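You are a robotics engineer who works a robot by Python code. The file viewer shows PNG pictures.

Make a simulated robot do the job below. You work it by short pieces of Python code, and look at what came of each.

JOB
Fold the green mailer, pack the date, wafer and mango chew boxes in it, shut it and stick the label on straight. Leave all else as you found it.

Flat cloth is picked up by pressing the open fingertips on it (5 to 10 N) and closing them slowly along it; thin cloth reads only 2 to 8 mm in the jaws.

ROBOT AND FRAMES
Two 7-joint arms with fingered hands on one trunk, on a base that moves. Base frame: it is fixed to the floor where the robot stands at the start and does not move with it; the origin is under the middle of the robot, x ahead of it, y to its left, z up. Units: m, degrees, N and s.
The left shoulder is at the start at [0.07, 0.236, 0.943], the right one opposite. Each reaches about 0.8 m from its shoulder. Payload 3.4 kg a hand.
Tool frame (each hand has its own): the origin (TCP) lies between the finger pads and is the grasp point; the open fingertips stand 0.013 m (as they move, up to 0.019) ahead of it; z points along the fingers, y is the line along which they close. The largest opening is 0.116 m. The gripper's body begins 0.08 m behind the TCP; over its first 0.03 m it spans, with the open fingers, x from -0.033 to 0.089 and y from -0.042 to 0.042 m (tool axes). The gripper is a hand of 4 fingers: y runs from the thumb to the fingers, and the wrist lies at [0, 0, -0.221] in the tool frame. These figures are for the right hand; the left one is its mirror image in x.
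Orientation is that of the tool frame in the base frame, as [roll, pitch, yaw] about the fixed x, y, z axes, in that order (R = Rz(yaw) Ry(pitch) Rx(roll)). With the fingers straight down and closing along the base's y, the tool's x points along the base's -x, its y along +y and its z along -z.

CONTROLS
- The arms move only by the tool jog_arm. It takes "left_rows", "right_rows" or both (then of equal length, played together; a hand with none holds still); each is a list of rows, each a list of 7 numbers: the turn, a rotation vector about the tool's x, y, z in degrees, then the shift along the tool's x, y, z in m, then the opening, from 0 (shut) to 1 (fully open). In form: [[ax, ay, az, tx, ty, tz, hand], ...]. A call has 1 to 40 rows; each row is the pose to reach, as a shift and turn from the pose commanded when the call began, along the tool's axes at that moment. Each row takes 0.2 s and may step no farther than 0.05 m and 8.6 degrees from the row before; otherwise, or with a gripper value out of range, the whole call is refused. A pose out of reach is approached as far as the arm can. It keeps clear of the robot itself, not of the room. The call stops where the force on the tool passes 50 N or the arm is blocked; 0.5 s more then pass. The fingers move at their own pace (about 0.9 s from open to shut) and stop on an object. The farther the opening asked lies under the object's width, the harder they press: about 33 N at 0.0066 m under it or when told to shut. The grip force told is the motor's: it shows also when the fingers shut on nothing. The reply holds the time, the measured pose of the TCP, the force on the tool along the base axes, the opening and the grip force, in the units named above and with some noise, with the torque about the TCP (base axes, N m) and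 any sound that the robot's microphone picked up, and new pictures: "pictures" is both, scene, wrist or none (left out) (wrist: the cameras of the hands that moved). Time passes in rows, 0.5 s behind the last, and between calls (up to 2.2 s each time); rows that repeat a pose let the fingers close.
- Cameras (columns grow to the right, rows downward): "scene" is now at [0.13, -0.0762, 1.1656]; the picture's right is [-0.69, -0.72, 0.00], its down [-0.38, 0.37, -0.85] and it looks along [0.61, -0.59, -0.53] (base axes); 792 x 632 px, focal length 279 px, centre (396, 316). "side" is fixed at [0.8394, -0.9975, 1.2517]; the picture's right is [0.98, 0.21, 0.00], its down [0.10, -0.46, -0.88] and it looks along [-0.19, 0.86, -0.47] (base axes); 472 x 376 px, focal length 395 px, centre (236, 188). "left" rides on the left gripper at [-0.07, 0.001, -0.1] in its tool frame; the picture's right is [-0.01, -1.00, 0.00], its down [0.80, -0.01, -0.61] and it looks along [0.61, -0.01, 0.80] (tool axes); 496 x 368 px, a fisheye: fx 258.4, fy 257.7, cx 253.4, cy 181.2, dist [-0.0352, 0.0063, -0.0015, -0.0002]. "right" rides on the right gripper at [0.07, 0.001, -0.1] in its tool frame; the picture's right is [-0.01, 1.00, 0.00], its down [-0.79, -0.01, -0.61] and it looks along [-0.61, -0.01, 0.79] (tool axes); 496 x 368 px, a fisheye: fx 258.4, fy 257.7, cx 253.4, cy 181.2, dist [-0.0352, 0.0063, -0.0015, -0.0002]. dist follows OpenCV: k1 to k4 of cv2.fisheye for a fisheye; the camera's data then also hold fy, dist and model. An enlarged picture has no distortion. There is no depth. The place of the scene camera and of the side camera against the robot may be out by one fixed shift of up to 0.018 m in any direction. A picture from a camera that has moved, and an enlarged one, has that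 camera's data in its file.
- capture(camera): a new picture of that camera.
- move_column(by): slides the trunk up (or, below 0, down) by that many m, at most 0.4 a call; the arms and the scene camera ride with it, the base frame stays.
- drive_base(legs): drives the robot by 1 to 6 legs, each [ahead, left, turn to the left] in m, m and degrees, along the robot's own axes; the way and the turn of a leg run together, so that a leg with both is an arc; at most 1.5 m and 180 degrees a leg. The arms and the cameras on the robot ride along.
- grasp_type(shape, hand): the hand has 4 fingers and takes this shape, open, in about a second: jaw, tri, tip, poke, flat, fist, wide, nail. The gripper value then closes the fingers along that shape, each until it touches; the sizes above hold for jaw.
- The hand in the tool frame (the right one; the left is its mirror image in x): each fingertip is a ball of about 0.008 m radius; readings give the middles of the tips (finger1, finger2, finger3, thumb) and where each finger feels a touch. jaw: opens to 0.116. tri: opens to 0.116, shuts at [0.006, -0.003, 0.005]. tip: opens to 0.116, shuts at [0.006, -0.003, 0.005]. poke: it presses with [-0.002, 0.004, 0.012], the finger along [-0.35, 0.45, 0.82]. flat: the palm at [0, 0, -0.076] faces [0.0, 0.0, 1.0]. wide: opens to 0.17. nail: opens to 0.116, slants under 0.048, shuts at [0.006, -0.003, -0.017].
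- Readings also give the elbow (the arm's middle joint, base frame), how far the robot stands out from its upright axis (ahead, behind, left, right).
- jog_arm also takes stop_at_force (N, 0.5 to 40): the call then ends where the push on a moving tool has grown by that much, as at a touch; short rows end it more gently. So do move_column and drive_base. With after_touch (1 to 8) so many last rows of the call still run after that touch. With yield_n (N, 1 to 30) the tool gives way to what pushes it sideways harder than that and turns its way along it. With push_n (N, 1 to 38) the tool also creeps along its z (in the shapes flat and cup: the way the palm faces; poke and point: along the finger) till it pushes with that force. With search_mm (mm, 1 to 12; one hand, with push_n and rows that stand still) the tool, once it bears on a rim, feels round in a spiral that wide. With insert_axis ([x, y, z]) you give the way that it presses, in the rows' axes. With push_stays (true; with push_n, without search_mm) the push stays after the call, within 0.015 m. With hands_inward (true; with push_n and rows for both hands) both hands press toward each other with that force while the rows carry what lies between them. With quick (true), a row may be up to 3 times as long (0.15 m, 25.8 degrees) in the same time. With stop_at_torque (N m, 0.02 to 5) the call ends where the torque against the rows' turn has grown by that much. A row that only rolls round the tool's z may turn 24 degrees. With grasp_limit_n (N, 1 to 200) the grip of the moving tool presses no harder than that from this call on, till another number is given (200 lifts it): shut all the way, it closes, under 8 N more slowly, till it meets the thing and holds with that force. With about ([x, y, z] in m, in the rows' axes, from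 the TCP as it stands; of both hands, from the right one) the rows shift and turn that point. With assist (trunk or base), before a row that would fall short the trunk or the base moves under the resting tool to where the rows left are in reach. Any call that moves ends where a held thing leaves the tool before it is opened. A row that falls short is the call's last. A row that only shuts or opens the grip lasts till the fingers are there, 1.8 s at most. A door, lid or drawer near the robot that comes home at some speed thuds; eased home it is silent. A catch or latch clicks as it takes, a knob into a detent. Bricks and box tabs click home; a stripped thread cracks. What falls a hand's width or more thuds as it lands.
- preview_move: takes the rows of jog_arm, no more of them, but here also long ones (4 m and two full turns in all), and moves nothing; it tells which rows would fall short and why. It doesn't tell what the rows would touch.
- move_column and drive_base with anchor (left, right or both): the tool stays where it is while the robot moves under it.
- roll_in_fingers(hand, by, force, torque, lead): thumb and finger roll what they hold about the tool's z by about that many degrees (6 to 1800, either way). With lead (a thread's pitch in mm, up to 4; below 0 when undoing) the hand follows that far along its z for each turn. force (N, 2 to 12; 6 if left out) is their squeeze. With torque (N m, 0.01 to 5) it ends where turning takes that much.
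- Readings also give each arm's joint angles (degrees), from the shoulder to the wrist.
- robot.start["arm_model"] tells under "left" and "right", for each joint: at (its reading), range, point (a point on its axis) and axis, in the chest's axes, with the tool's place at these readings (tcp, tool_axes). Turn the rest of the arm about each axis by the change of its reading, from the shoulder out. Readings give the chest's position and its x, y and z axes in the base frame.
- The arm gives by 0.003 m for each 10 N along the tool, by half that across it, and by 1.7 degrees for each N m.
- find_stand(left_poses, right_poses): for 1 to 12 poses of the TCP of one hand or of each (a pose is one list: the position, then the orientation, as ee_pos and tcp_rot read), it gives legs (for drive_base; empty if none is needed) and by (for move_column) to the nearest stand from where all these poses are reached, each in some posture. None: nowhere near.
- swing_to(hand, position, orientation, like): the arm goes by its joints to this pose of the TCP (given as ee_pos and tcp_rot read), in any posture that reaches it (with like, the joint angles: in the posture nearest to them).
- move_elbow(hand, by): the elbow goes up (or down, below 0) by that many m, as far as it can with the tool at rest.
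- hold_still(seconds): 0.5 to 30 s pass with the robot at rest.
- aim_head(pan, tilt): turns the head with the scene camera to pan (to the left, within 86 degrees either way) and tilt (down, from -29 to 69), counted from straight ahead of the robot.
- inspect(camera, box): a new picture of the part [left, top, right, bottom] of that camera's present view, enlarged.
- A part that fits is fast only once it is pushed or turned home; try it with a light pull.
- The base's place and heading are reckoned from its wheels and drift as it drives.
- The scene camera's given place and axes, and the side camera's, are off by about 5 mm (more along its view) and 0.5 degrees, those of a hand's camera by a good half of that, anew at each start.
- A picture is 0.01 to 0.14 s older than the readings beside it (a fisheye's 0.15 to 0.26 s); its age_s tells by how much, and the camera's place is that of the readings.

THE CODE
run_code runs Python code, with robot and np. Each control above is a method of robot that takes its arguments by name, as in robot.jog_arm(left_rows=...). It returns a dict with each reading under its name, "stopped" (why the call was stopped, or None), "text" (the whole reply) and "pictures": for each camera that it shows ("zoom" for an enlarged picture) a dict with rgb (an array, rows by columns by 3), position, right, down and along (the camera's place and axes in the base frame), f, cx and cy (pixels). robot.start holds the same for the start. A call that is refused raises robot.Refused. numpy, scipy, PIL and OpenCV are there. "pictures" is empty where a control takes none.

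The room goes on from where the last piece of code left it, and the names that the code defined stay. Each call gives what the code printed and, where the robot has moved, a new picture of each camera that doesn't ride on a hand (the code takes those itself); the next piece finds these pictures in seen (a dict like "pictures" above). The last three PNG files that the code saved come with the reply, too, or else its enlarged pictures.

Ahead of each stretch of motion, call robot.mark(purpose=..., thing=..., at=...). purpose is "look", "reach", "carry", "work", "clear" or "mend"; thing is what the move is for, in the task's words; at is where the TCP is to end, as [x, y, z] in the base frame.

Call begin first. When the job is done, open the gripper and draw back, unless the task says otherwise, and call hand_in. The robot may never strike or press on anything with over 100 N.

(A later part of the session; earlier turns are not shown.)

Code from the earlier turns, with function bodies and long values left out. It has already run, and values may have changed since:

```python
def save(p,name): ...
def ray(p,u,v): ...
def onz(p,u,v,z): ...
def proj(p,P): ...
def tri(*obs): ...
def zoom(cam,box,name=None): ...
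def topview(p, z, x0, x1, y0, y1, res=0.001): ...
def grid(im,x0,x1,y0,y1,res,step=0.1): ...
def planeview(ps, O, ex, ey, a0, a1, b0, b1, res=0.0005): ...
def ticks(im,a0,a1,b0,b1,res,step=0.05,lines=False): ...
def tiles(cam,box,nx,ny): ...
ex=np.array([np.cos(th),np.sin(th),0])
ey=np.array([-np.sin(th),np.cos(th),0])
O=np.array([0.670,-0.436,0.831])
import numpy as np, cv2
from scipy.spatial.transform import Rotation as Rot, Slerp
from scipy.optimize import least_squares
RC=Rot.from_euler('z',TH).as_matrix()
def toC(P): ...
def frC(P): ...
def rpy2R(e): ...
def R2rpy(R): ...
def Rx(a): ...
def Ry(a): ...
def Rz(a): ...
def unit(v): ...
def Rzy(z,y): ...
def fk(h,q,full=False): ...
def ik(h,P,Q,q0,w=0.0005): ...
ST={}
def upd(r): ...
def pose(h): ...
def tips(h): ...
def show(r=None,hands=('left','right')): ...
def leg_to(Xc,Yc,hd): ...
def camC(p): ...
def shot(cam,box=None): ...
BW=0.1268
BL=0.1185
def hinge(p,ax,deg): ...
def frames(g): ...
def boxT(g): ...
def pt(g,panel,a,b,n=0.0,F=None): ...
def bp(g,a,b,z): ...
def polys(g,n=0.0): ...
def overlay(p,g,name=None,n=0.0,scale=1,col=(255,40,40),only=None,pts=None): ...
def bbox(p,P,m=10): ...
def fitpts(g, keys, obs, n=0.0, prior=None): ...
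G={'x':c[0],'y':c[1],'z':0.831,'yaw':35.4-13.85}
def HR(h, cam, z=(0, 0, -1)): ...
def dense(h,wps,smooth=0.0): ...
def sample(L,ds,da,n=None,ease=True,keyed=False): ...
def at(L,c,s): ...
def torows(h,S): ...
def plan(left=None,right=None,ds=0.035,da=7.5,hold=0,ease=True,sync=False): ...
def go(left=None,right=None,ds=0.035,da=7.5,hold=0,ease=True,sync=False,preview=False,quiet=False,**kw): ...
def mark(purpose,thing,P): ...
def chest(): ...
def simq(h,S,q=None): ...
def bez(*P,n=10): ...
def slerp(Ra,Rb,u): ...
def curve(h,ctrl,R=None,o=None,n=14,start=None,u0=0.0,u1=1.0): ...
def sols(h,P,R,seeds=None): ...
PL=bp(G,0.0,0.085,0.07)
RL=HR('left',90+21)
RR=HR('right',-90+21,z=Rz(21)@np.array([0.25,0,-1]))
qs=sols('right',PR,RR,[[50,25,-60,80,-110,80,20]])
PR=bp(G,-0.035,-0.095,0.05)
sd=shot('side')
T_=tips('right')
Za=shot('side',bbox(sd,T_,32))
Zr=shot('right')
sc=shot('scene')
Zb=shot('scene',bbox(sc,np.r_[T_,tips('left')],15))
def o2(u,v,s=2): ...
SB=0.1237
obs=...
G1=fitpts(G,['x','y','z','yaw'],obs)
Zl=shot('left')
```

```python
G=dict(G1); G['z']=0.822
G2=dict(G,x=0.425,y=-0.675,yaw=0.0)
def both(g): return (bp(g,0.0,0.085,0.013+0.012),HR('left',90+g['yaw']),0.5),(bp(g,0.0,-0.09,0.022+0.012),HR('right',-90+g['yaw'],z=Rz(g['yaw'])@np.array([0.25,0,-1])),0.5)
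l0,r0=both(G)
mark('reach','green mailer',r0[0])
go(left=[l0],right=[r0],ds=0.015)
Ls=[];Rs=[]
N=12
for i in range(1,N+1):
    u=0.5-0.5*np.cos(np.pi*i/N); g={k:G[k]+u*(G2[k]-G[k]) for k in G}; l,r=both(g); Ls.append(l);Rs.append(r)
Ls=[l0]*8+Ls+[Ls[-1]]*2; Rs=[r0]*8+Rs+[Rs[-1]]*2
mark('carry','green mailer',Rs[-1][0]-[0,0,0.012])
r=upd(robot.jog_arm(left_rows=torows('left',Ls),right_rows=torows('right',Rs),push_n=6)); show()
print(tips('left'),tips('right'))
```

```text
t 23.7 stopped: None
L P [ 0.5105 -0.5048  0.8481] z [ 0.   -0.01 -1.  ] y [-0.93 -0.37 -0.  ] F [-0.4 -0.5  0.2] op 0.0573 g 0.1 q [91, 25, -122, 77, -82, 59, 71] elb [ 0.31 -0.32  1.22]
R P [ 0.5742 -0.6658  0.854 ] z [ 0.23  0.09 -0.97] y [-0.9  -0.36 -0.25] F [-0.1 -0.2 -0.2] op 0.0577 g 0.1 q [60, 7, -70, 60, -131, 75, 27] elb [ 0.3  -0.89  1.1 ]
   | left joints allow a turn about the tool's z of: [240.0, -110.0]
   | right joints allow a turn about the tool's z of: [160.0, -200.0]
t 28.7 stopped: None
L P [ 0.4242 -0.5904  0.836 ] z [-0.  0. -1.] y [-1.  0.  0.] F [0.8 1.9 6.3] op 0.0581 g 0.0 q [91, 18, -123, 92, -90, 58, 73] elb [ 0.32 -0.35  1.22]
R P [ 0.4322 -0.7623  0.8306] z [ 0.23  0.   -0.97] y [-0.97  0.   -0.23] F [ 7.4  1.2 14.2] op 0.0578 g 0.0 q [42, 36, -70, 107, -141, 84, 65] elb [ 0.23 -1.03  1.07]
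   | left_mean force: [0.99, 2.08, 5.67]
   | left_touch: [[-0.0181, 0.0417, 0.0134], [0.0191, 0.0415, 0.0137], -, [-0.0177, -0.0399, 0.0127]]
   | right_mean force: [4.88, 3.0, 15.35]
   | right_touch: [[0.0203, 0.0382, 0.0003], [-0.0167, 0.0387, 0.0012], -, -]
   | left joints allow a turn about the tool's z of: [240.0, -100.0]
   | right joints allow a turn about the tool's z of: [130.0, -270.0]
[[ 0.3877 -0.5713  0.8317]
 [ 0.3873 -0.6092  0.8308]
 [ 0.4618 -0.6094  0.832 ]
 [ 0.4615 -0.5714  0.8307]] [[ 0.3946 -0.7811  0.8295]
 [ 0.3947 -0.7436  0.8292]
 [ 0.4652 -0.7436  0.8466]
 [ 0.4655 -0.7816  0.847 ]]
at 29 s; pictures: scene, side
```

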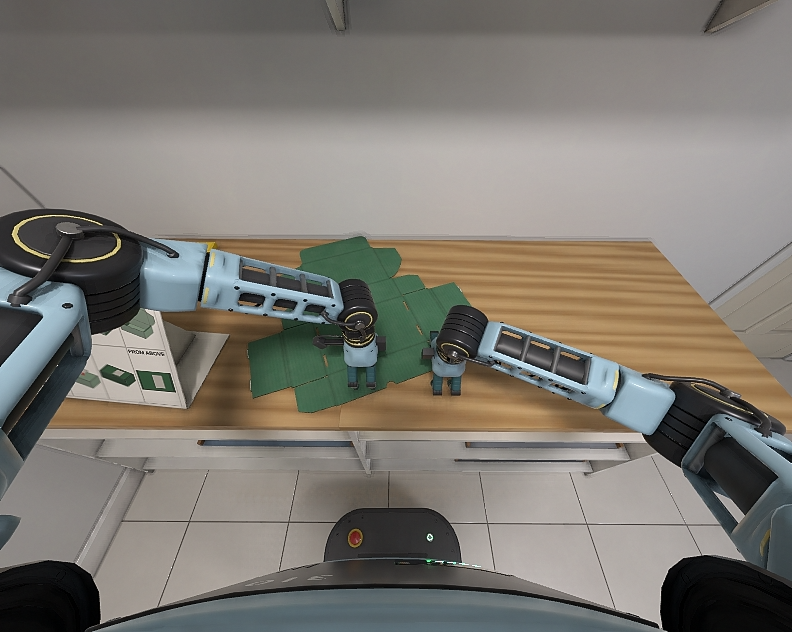

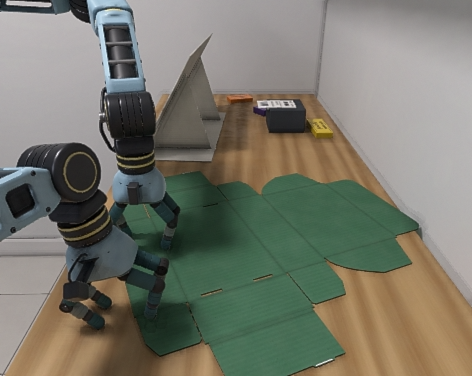

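```python
sd=shot('side'); 
a=overlay(sd,dict(G1,x=0.5491,y=-0.5832,z=0.831,yaw=21.55),'a.png',scale=2)
c=toC(O+ex*0.003+ey*0.0005); print(c)
Za=shot('side',[40,200,230,351]); save(Za,'b.png')
Zl=shot('left'); overlay(Zl,G,'c.png',scale=2,pts=tips('left'))
```

```text
[ 0.5488 -0.5821  0.831 ]
at 29 s; pictures: a.png, b.png, c.png
```

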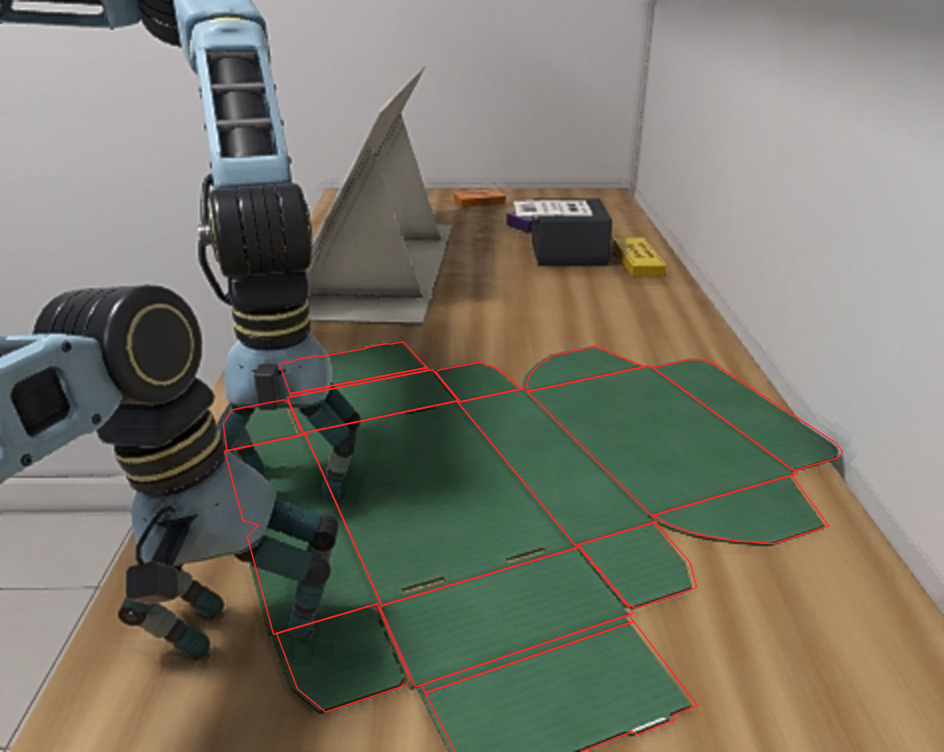

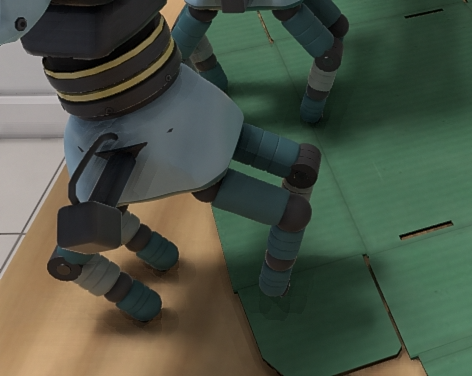

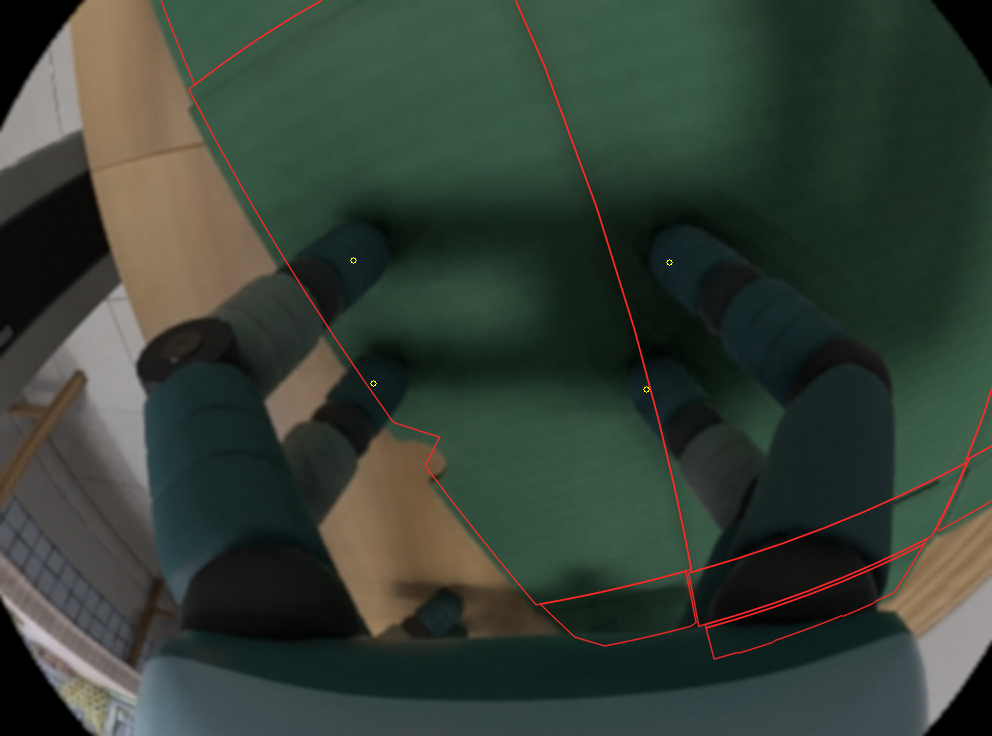

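```python
print(ST['right_fingertips'],ST['left_fingertips'])
ZT=0.8195
G=dict(G,z=ZT+0.003,x=G['x']-0.002,y=G['y']-0.001)
def Rb(g,h,cam,z=(0,0,-1)): 
    return Rz(g['yaw'])@HR(h,cam,z)
def tcp_for(point,R,off): return np.array(point)-R@np.array(off)
PL=bp(G,0.04,0.08,0.013+0.006); RL=Rb(G,'left',90)
RR=Rb(G,'right',-90,(0.25,0,-1)); NT=np.array([0,0.021,-0.019])
PR=tcp_for(bp(G,-0.1607-0.022,-0.065,0.018),RR,NT)
mark('mend','green mailer',PR)
pl,_=pose('left'); pr,_=pose('right')
go(left=curve('left',[pl+[0,0,0.035],PL+[0,0,0.03],PL],RL,0.2,u0=0.15),right=curve('right',[pr+[0,0,0.035],PR+[0,0,0.025],PR],RR,0.3,u0=0.25),ds=0.02)
mark('work','green mailer',PL-[0,0,0.006])
go(left=[(PL,RL)],hold=4,push_n=10,push_stays=True)
print(ST['right_fingertips'],tips('right'),tips('left'))
Zl=shot('left');Zr=shot('right');sc=shot('scene');sd=shot('side')
overlay(Zl,G,'a.png',scale=2,pts=tips('left'));overlay(Zr,G,'b.png',scale=2,pts=tips('right'))
Za=shot('side',bbox(sd,tips('right'),35)); overlay(Za,G,'c.png',scale=2,only=['none'],pts=tips('right'))
```

```text
[[0.0188, 0.0368, -0.0078], [-0.0187, 0.0368, -0.0073], [-0.0188, -0.0358, -0.0078], [0.0192, -0.0363, -0.0082]] [[-0.0191, 0.0365, 0.0044], [0.0188, 0.0369, 0.0053], [0.019, -0.0376, 0.0039], [-0.019, -0.0373, 0.0052]]
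t 31.3 stopped: None
L P [ 0.5467 -0.4943  0.8405] z [-0.    0.01 -1.  ] y [-0.93 -0.38  0.  ] F [ 0.2  1.4 -0.6] op 0.0236 g 0.0 q [86, 20, -118, 63, -79, 62, 62] elb [ 0.32 -0.34  1.2 ]
R P [ 0.4171 -0.702   0.8217] z [ 0.23  0.09 -0.97] y [-0.9  -0.37 -0.25] F [ 0.4 -0.5 -0.2] op 0.0351 g 0.0 q [45, 30, -76, 105, -141, 80, 49] elb [ 0.24 -1.    1.06]
   | left joints allow a turn about the tool's z of: [230.0, -110.0]
   | right joints allow a turn about the tool's z of: [140.0, -260.0]
t 32.6 stopped: None
L P [ 0.5471 -0.4947  0.837 ] z [ 0. -0. -1.] y [-0.93 -0.38 -0.  ] F [-1.1  0.5 10.4] op 0.0232 g 0.1 q [85, 20, -118, 62, -79, 62, 62] elb [ 0.32 -0.34  1.2 ]
   | left_mean force: [-0.85, 0.44, 8.0]
   | left_still pressing with: 10
   | left_touch: [[-0.0194, 0.0219, 0.0136], [0.0164, 0.021, 0.0142], [0.0173, -0.0213, 0.0135], [-0.0176, -0.021, 0.0139]]
   | right_mean force: [-0.05, -0.05, -0.13]
   | left joints allow a turn about the tool's z of: [230.0, -110.0]
[[0.0189, 0.0248, -0.0166], [-0.0187, 0.0251, -0.0173], [-0.0184, -0.0247, -0.0171], [0.0188, -0.0258, -0.0162]] [[ 0.3983 -0.7302  0.8298]
 [ 0.3837 -0.6956  0.8302]
 [ 0.4286 -0.6777  0.8423]
 [ 0.4438 -0.7117  0.8418]] [[ 0.5222 -0.4844  0.8321]
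 [ 0.536  -0.5202  0.8319]
 [ 0.5716 -0.5055  0.8318]
 [ 0.5569 -0.47    0.8317]]
at 33 s; pictures: scene, side, a.png, b.png, c.png
```

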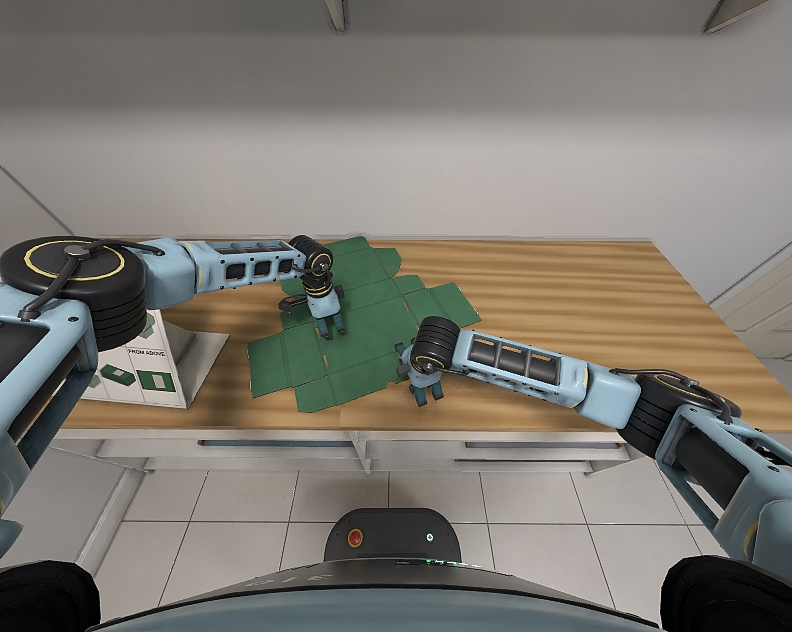

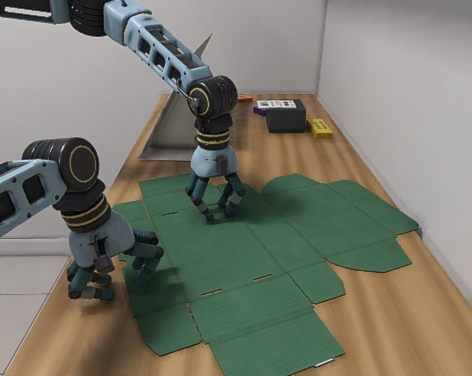

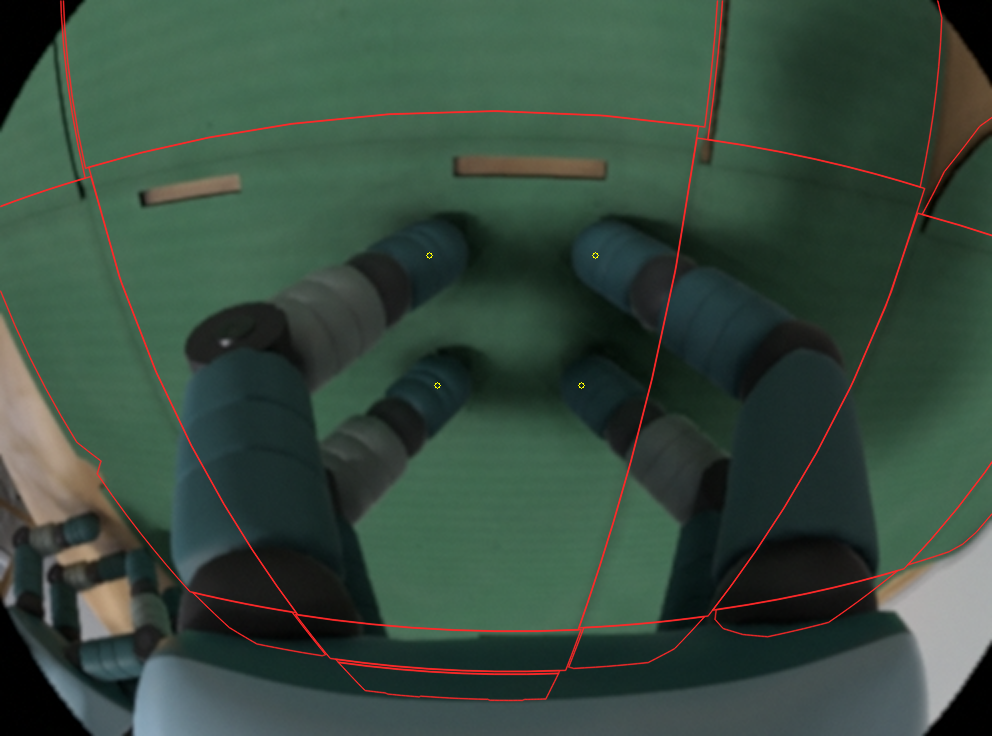

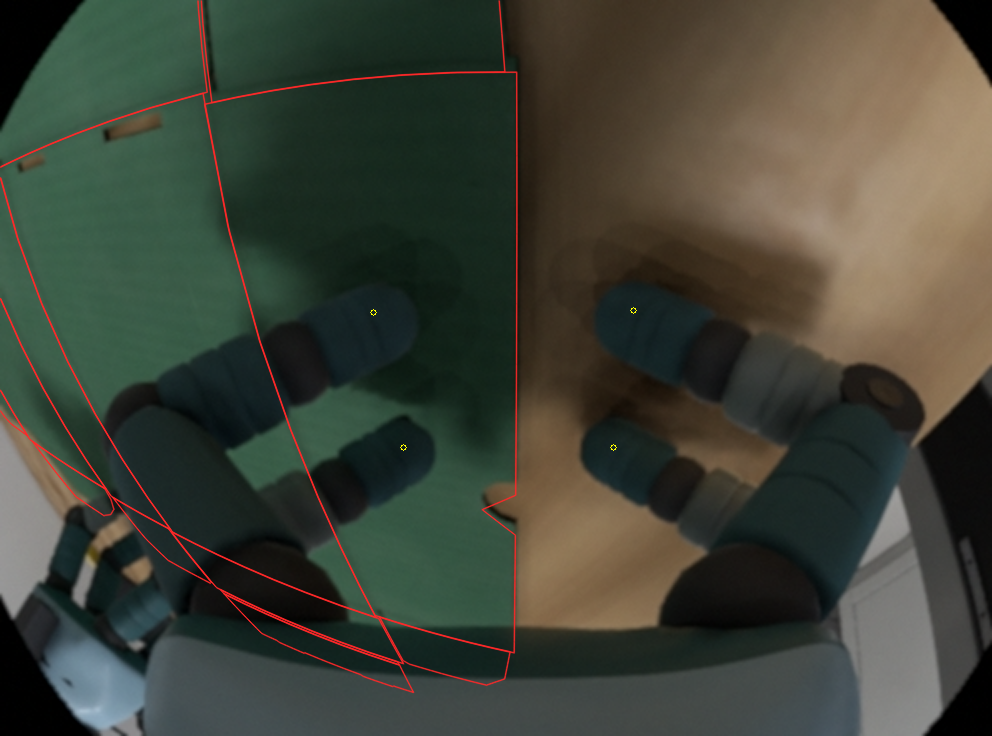

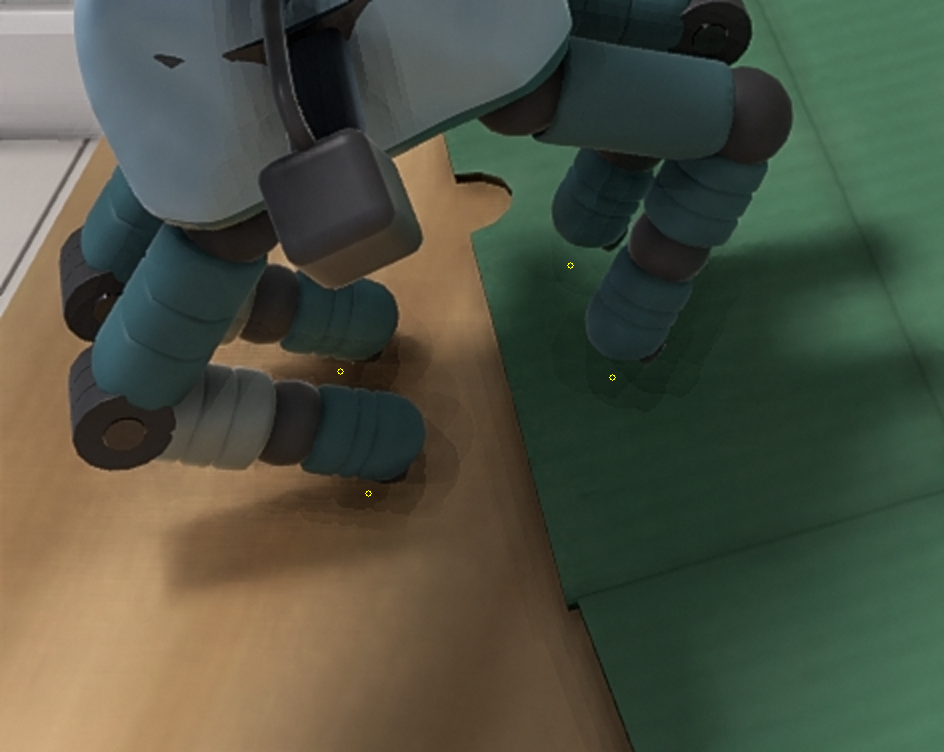

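```python
obs=[(Zl,'base',-0.060,SB,*o2(142,199)),(Zl,'base',-0.027,SB,*o2(240,183)),(Zl,'base',0.027,SB,*o2(456,166)),(Zl,'base',0.060,SB,*o2(606,170)),
(Zr,'base',-0.027,-SB,*o2(105,134)),(Zr,'base',-0.060,-SB,*o2(161,120)),(Zr,'base',0.060,-SB,*o2(19,167)),(Zr,'base',0.027,-SB,*o2(44,160)),
(Zr,'F',-0.1607,-0.011,*o2(517,483)),(Zr,'F',-0.1607,0.011,*o2(517,521)),(Zr,'F',-0.1607,-BW,*o2(517,58))]
G1=fitpts(G,['x','y','z','yaw'],obs)
print(G)
Zb=shot('scene',[235,225,495,425]); overlay(Zb,G1,'a.png',pts=np.r_[tips('left'),tips('right')],scale=1.5,only=['none'])
Zc=shot('side',[170,160,290,256]); overlay(Zc,G1,'b.png',pts=tips('left'),scale=2,only=['none'])
Zd=shot('scene',[290,285,460,420]); overlay(Zd,G1,'c.png',pts=np.r_[tips('left'),tips('right')],only=['none'])
```

```text
{'x': 0.5402, 'y': -0.5878, 'z': 0.822, 'yaw': 21.8215} res mm [3.8 3.2 2.6 3.1 2.5 2.9 3.4 4.1 0.9 2.1 1.8]
{'x': 0.5392930538401061, 'y': -0.5833552161829387, 'z': 0.8225, 'yaw': 21.94908227991107}
at 33 s; pictures: a.png, b.png, c.png
```

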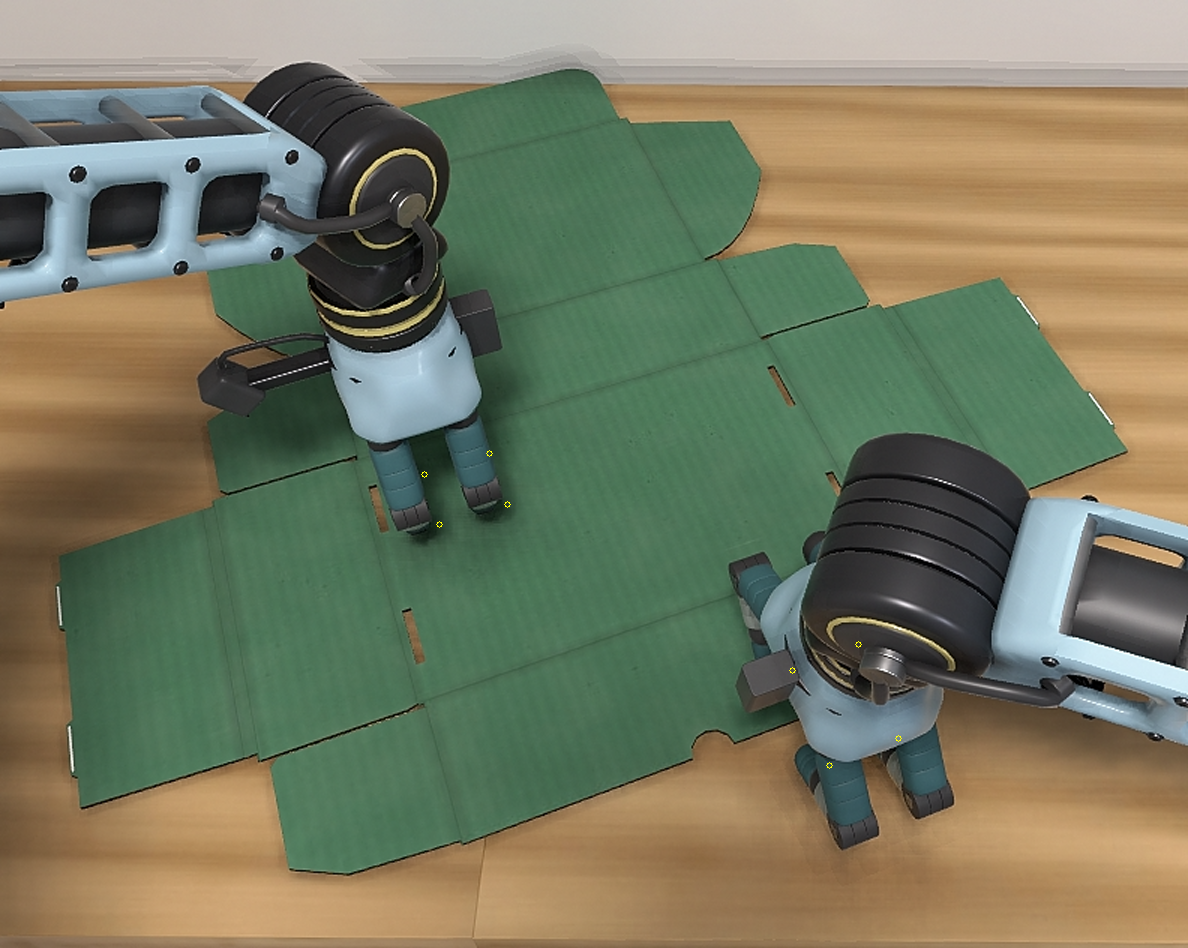

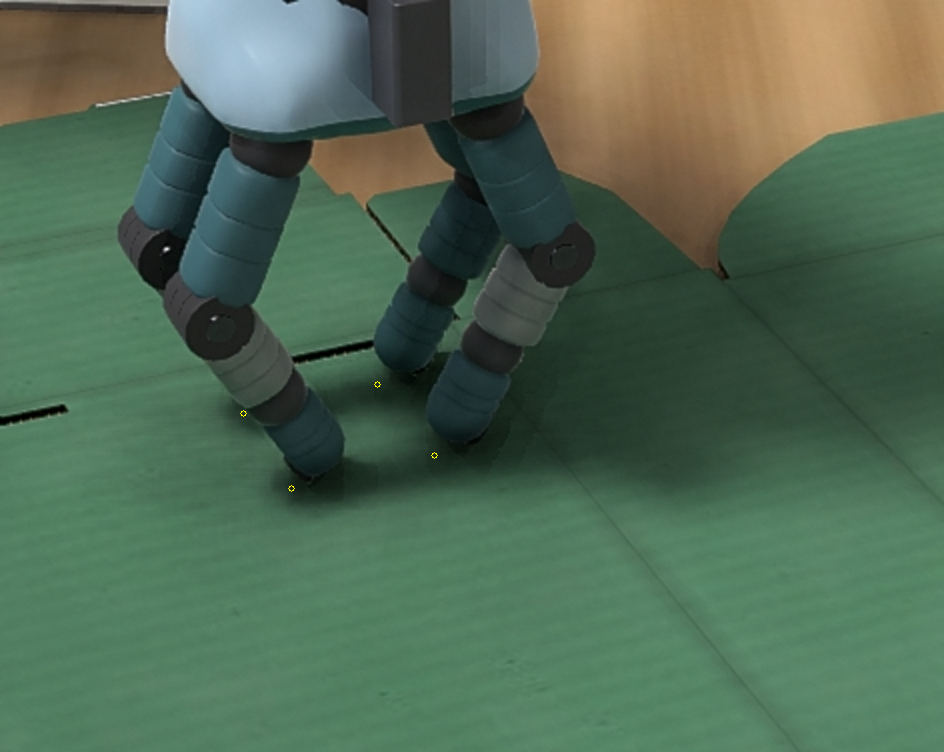

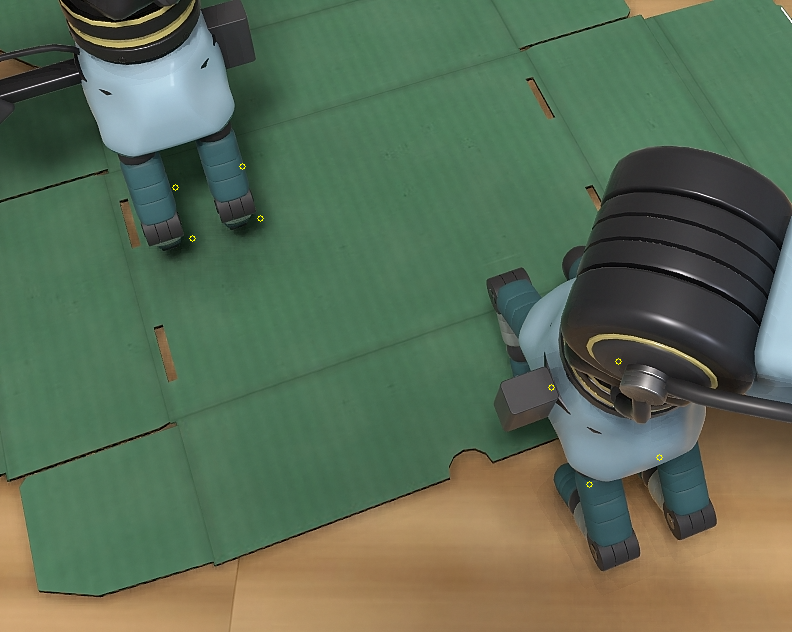

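```python
Ze=shot('side',[130,160,430,376]); overlay(Ze,G1,'a.png',scale=2.5,only=['none'])
```

```text
at 33 s; pictures: a.png
```

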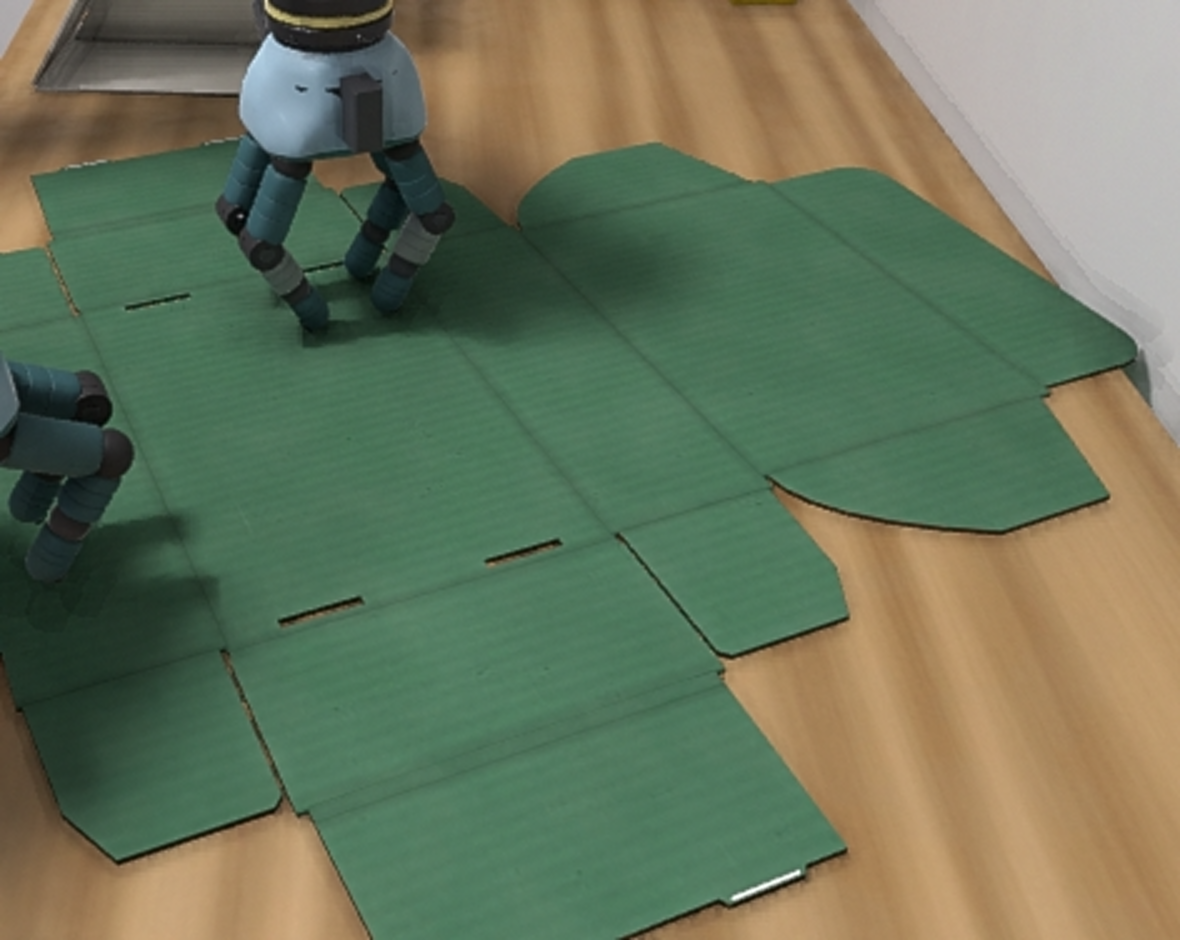

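```python
def corr(p,x):
    # x: shift (camera axes, m), turn (camera axes, deg)
    M=np.stack([p['right'],p['down'],p['along']],1); q=dict(p)
    q['position']=p['position']+M@x[:3]; M2=M@Rot.from_rotvec(np.radians(x[3:6])).as_matrix()
    q['right'],q['down'],q['along']=M2.T; return q
TL=tips('left');TR=tips('right')
B=[]
for o in obs: B.append(('left' if o[0] is Zl else 'right',o[0],(o[2],o[3]),o[4],o[5],1.0))
for a,b,u,v in [(0.0765,0.2928,60,555),(-0.0765,0.2928,80,805),(0.0765,-0.2928,1001,278),(-0.0765,-0.2928,1127,451),(0.06,SB,373,486),(0.027,SB,384,531),(-0.027,SB,406,609),(-0.06,SB,421,662),(0.06,-SB,771,367),(0.027,-SB,792,405),(-0.1607,BW,463,842),(-0.1607,0.011,692,757),(-0.1607,-0.011,734,740),(0.3212,-BL,628,119),(0.290,-0.188,729,121),(0.232,-0.188,761,177)]:
    B.append(('scene',Zb,(a,b),*o2(u,v,1.5),1.0))
for a,b,u,v in [(-0.0765,0.2928,32,176),(0.0765,-0.2928,846,849),(-0.06,SB,126,307),(-0.027,SB,189,296),(-0.06,-SB,280,624),(-0.027,-SB,362,601),(0.027,-SB,486,563),(0.06,-SB,561,543),(0.290,-0.188,1108,495),(0.232,-0.188,1002,530),(0.290,0.188,659,143),(0.3212,-BL,1049,392),(-0.1425,-0.205,119,859),(0.1425,-0.205,848,616),(-0.1607,-BW,18,708)]:
    B.append(('side',Ze,(a,b),*o2(u,v,2.5),1.0))
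for P,u,v in zip(TR,(380,358,590,627),(436,318,209,320)): B.append(('side',Za,P,*o2(u,v),1.0))
for P,u,v in zip(TL[1:],(314,458,404),(446,412,343)): B.append(('side',Zc,P,*o2(u,v),1.0))
B+=[('scene',Zd,TR[1],569,479,1.0),('scene',Zd,TL[0],171,236,1.5),('scene',Zd,TL[1],239,217,1.5)]
for P,u,v in zip(TL,(433,443,592,607),(256,379,381,253)): B.append(('left',Zl,P,*o2(u,v),0.8))
for P,u,v in zip(TR,(632,612,406,381),(320,452,452,321)): B.append(('right',Zr,P,*o2(u,v),0.8))
names=['scene','side','left','right']
def f(x):
    g=dict(x=x[0],y=x[1],z=x[4],yaw=x[2]); s=x[3]; r=[]
    for n,p,P,u,v,sg in B:
        q=corr(p,x[5+6*names.index(n):][:6]); W=bp(g,P[0]*s,P[1]*s,0) if len(P)==2 else P
        r+=list((proj(q,W)[0]-[u,v])*np.linalg.norm(W-q['position'])/q['f']*1000/sg)
    pr=np.r_[[0.012]*3,[0.5]*3,[0.02]*3,[1]*3,[0.003]*3,[0.3]*3,[0.003]*3,[0.3]*3]
    return np.r_[r,x[5:]/pr,(x[4]-0.8222)/0.0007]
x0=np.r_[G1['x'],G1['y'],G1['yaw'],1,0.8222,np.zeros(24)]
s=least_squares(f,x0,x_scale=np.r_[.001,.001,.1,.001,.001,np.tile([.001]*3+[.1]*3,4)])
print(s.x[:5]); CAL={n:s.x[5+6*i:][:6] for i,n in enumerate(names)}; print(CAL)
res=np.hypot(*s.fun[:2*len(B)].reshape(-1,2).T)
for n in names: print(n,np.round([r for r,b in zip(res,B) if b[0]==n],1))
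```

```text
[ 0.5409 -0.5899 22.039   0.9909  0.8228]
{'scene': array([ 0.0061,  0.007 ,  0.0075,  0.2917,  0.4028, -0.0632]), 'side': array([ 0.001 ,  0.0112,  0.0037,  0.0354, -0.5478, -0.2794]), 'left': array([-0.0019, -0.0003,  0.0028, -0.1708, -0.0196,  0.229 ]), 'right': array([-0.0004, -0.0015, -0.0039,  0.029 , -0.1741,  0.0208])}
scene [0.4 0.8 1.2 0.1 0.4 0.6 0.5 0.4 0.4 0.6 0.5 0.6 0.4 0.9 2.3 3.7 0.9 1.9
 1.8]
side [0.6 0.5 1.  0.6 0.3 0.4 0.5 0.5 0.8 0.1 1.9 0.3 0.8 0.2 0.8 0.8 0.5 0.7
 0.6 0.3 0.2 0.5]
left [1.1 0.7 0.5 0.9 1.3 2.  1.5 0.7]
right [0.5 0.5 0.6 1.2 0.3 1.1 0.5 0.1 0.3 1.1 0. ]
at 33 s; pictures: none, as the robot has not moved
```

```python
SC=0.991
def boxT(g):
    T=np.eye(4);T[:3,:3]=SC*Rz(g['yaw'])@Ry(g.get('pitch',0))@Rx(g.get('roll',0));T[:3,3]=[g['x'],g['y'],g['z']];return T
def inbox(g,P): return (np.linalg.inv(boxT(g))@np.c_[np.atleast_2d(P),np.ones(len(np.atleast_2d(P)))].T).T[:,:3]
def shot(cam,box=None):
    p=robot.capture(camera=cam)['pictures'][cam] if box is None else robot.inspect(camera=cam,box=[int(b) for b in box])['pictures']['zoom']
    return corr(camC(p),CAL[cam])
def cmdpose(h):
    P,R=pose(h); F=R.T@toC(ST[h+'_ft_force']); M=toC(ST[h+'_moment'])
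    if np.linalg.norm(F)<1.5: return P,R
    return P-R@(F*[0.00015,0.00015,0.0003]), Rot.from_rotvec(-np.radians(1.7)*M).as_matrix()@R
def torows(h,S):
    P0,R0=cmdpose(h)
    return [[*map(float,np.degrees(Rot.from_matrix(R0.T@R).as_rotvec())),*map(float,R0.T@(P-P0)),float(np.clip(o,0,1))] for P,R,o in S]
def upd(r):
    for k in [k for k in ST if 'touch' in k or 'mean force' in k]: del ST[k]
    for k,v in r.items():
        if k not in('pictures','text'): ST[k]=v
    ST['last']=r
    return r
G=dict(x=0.5409,y=-0.5899,z=0.8213,yaw=22.04); ZT=0.8198
print(inbox(G,tips('right')))
NT=np.array([0,0.025,-0.017]); RR=Rb(G,'right',-90,(0.25,0,-1))
P1=tcp_for(bp(G,-0.174,-0.062,0.0078),RR,NT);P2=tcp_for(bp(G,-0.161,-0.062,0.0078),RR,NT)
mark('work','green mailer',P2)
S=[(P1,RR,0.3)]*3+[(P1+(P2-P1)*u,RR,0.3) for u in(0.3,0.55,0.75,0.9,1,1,1)]
upd(robot.jog_arm(right_rows=torows('right',S),push_n=2)); show()
print(inbox(G,tips('right')))
sd=shot('side');Za=shot('side',bbox(sd,tips('right'),30)); overlay(Za,G,'a.png',n=0.0015,scale=2,pts=tips('right'))
Zr=shot('right');overlay(Zr,G,'b.png',n=0.0015,scale=2,only=['none'])
```

```text
[[-0.1866 -0.0772  0.0086]
 [-0.187  -0.0393  0.009 ]
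 [-0.1383 -0.0396  0.0212]
 [-0.137  -0.0771  0.0207]]
t 35.2 stopped: None
L P [ 0.5476 -0.4947  0.8371] z [ 0.  0. -1.] y [-0.93 -0.37 -0.01] F [1.5 1.4 9.2] op 0.0234 g 0.1 q [85, 20, -118, 62, -80, 62, 62] elb [ 0.32 -0.35  1.2 ]
R P [ 0.44   -0.6978  0.8204] z [ 0.23  0.09 -0.97] y [-0.9  -0.37 -0.24] F [-4.4 -2.8  2.7] op 0.0353 g 0.1 q [46, 27, -75, 98, -139, 79, 46] elb [ 0.25 -0.99  1.06]
   | left_mean force: [-0.16, 0.97, 9.91]
   | left_still pressing with: 10
   | left_touch: [[-0.0195, 0.0216, 0.0137], [0.0179, 0.021, 0.0135], -, [-0.0205, -0.0224, 0.0142]]
   | right_mean force: [-3.16, -3.7, 2.53]
   | right_touch: [[0.0181, 0.0239, -0.0081], [-0.0186, 0.0237, -0.0083], -, -]
   | right joints allow a turn about the tool's z of: [150.0, -250.0]
[[-0.1636 -0.0818  0.0093]
 [-0.1646 -0.0435  0.0091]
 [-0.1153 -0.044   0.0218]
 [-0.114  -0.0816  0.0214]]
at 35 s; pictures: scene, side, a.png, b.png
```

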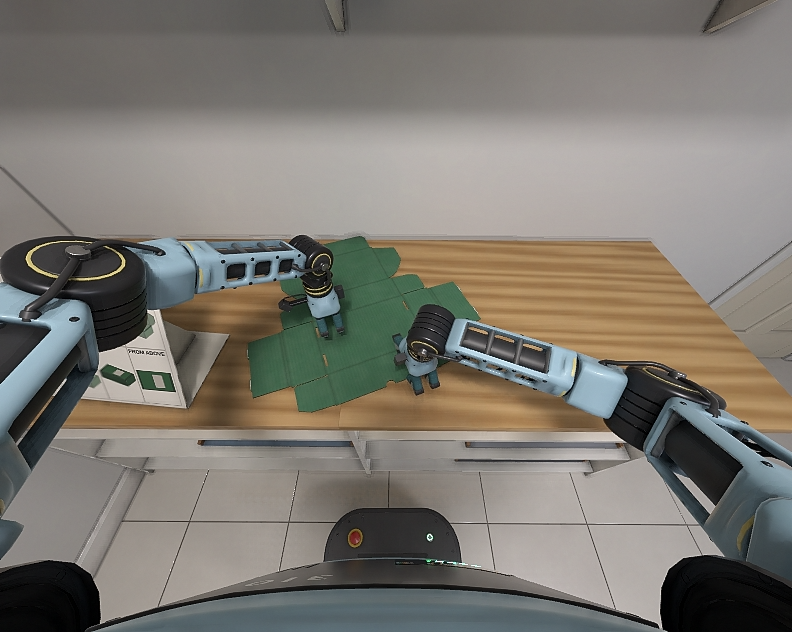

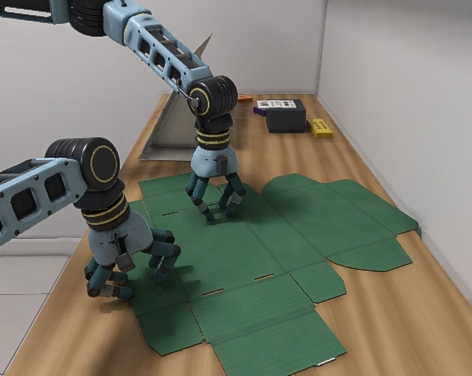

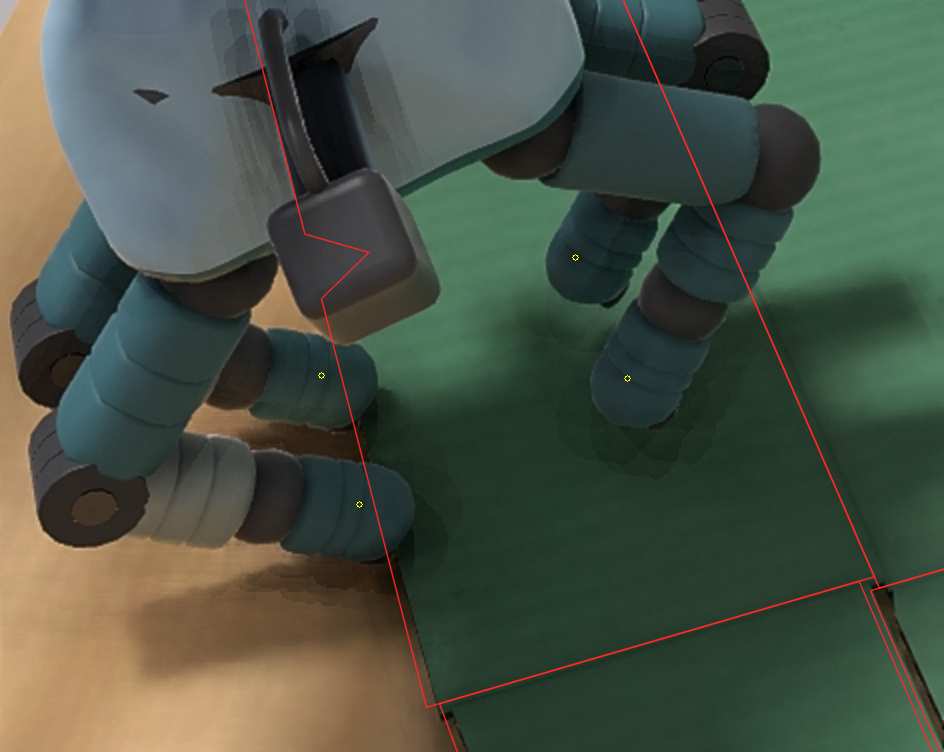

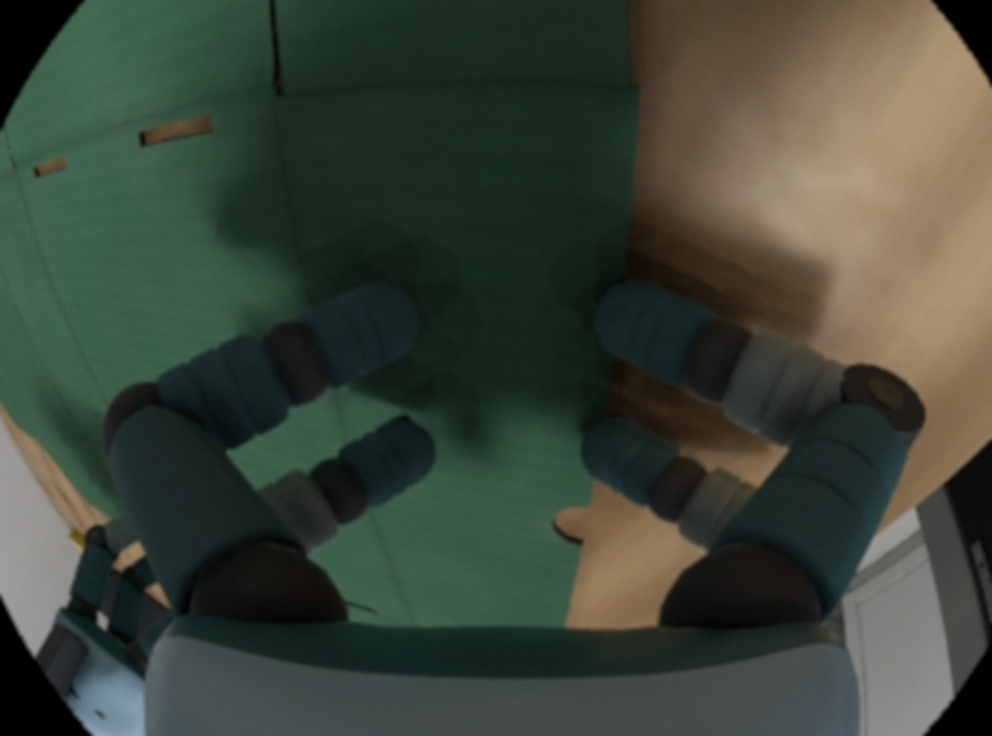

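```python
P0,R0=cmdpose('right'); ea=Rz(G['yaw'])@[1,0,0]; ez=np.array([0,0,1.])
S=[]
for th_ in (2,6,12,19,26,33,40,46,50):
    t=np.radians(th_); r_=0.0778-0.003*th_/50
    S.append((P0+ea*(0.0778-r_*np.cos(t))+ez*r_*np.sin(t),R0,0.3))
mark('work','green mailer',S[-1][0])
upd(robot.jog_arm(right_rows=torows('right',S))); show()
print(inbox(G,tips('right')))
Zs=shot('side',[50,170,260,340]); overlay(Zs,dict(G,F=50),'a.png',scale=2,only=['F','eFR','eFL','base'])
```

```text
t 38.2 stopped: None
L P [ 0.5473 -0.4949  0.8369] z [ 0. -0. -1.] y [-0.93 -0.37 -0.  ] F [-0.1  0.  10.3] op 0.0238 g 0.1 q [85, 20, -118, 62, -79, 62, 62] elb [ 0.32 -0.34  1.2 ]
R P [ 0.4708 -0.685   0.8751] z [ 0.23  0.09 -0.97] y [-0.9  -0.36 -0.25] F [ 0.2  0.1 -0.2] op 0.0346 g 0.2 q [53, 24, -71, 97, -134, 85, 44] elb [ 0.27 -0.97  1.08]
   | left_still pressing with: 10
   | left_touch: [[-0.0204, 0.0213, 0.0142], [0.017, 0.0208, 0.0137], [0.0165, -0.0215, 0.0143], [-0.0231, -0.021, 0.0138]]
   | right joints allow a turn about the tool's z of: [150.0, -230.0]
[[-0.1299 -0.0815  0.0645]
 [-0.1304 -0.0425  0.065 ]
 [-0.0817 -0.0438  0.0771]
 [-0.0803 -0.0813  0.0766]]
at 38 s; pictures: scene, side, a.png
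```

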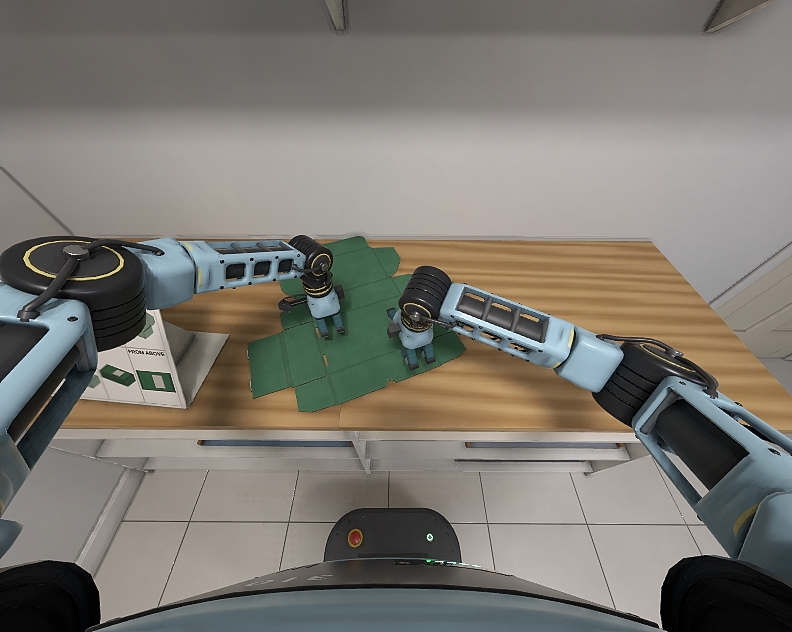

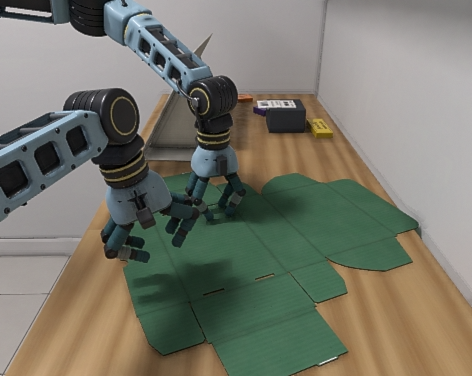

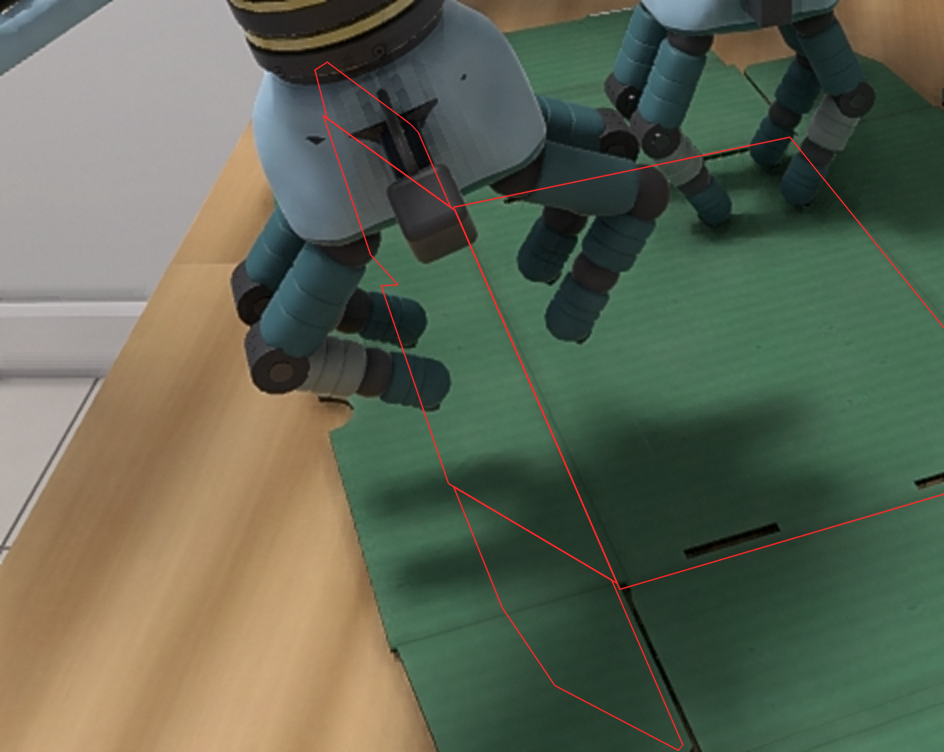

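```python
sc=shot('scene'); sd=shot('side')
print('edge',onz(sc,10,428,ZT),onz(sc,780,432,ZT),onz(sd,6,376,ZT),onz(sd,90,224,ZT))
Zb=shot('scene',[235,225,495,440]); overlay(Zb,G,'a.png',n=0.0015,scale=1.5)
G2=dict(G,x=0.43,y=-0.69,yaw=0.0)
Rt=HR('right',-90,(np.tan(np.radians(20)),0,-1)); N5=np.array([0,0.0368,-0.008])
go(right=[(tcp_for(bp(G2,-0.18,-0.085,0.05),Rt,N5),Rt,0.5),(tcp_for(bp(G2,-0.178,-0.085,-0.014),Rt,N5),Rt),(tcp_for(bp(G2,-0.15,-0.085,-0.014),Rt,N5),Rt)],preview=True)
```

```text
edge [0.2961 0.1226 0.8198] [ 0.2984 -1.4468  0.8198] [ 0.3064 -0.8553  0.8198] [ 0.3037 -0.5239  0.8198]
10 rows; every row is in reach
right fingertips at the last pose, as now bent (base frame): [[0.47, -0.701, 0.821], [0.461, -0.664, 0.821], [0.507, -0.653, 0.838], [0.516, -0.69, 0.838]]
at 38 s; pictures: scene, side, a.png
```

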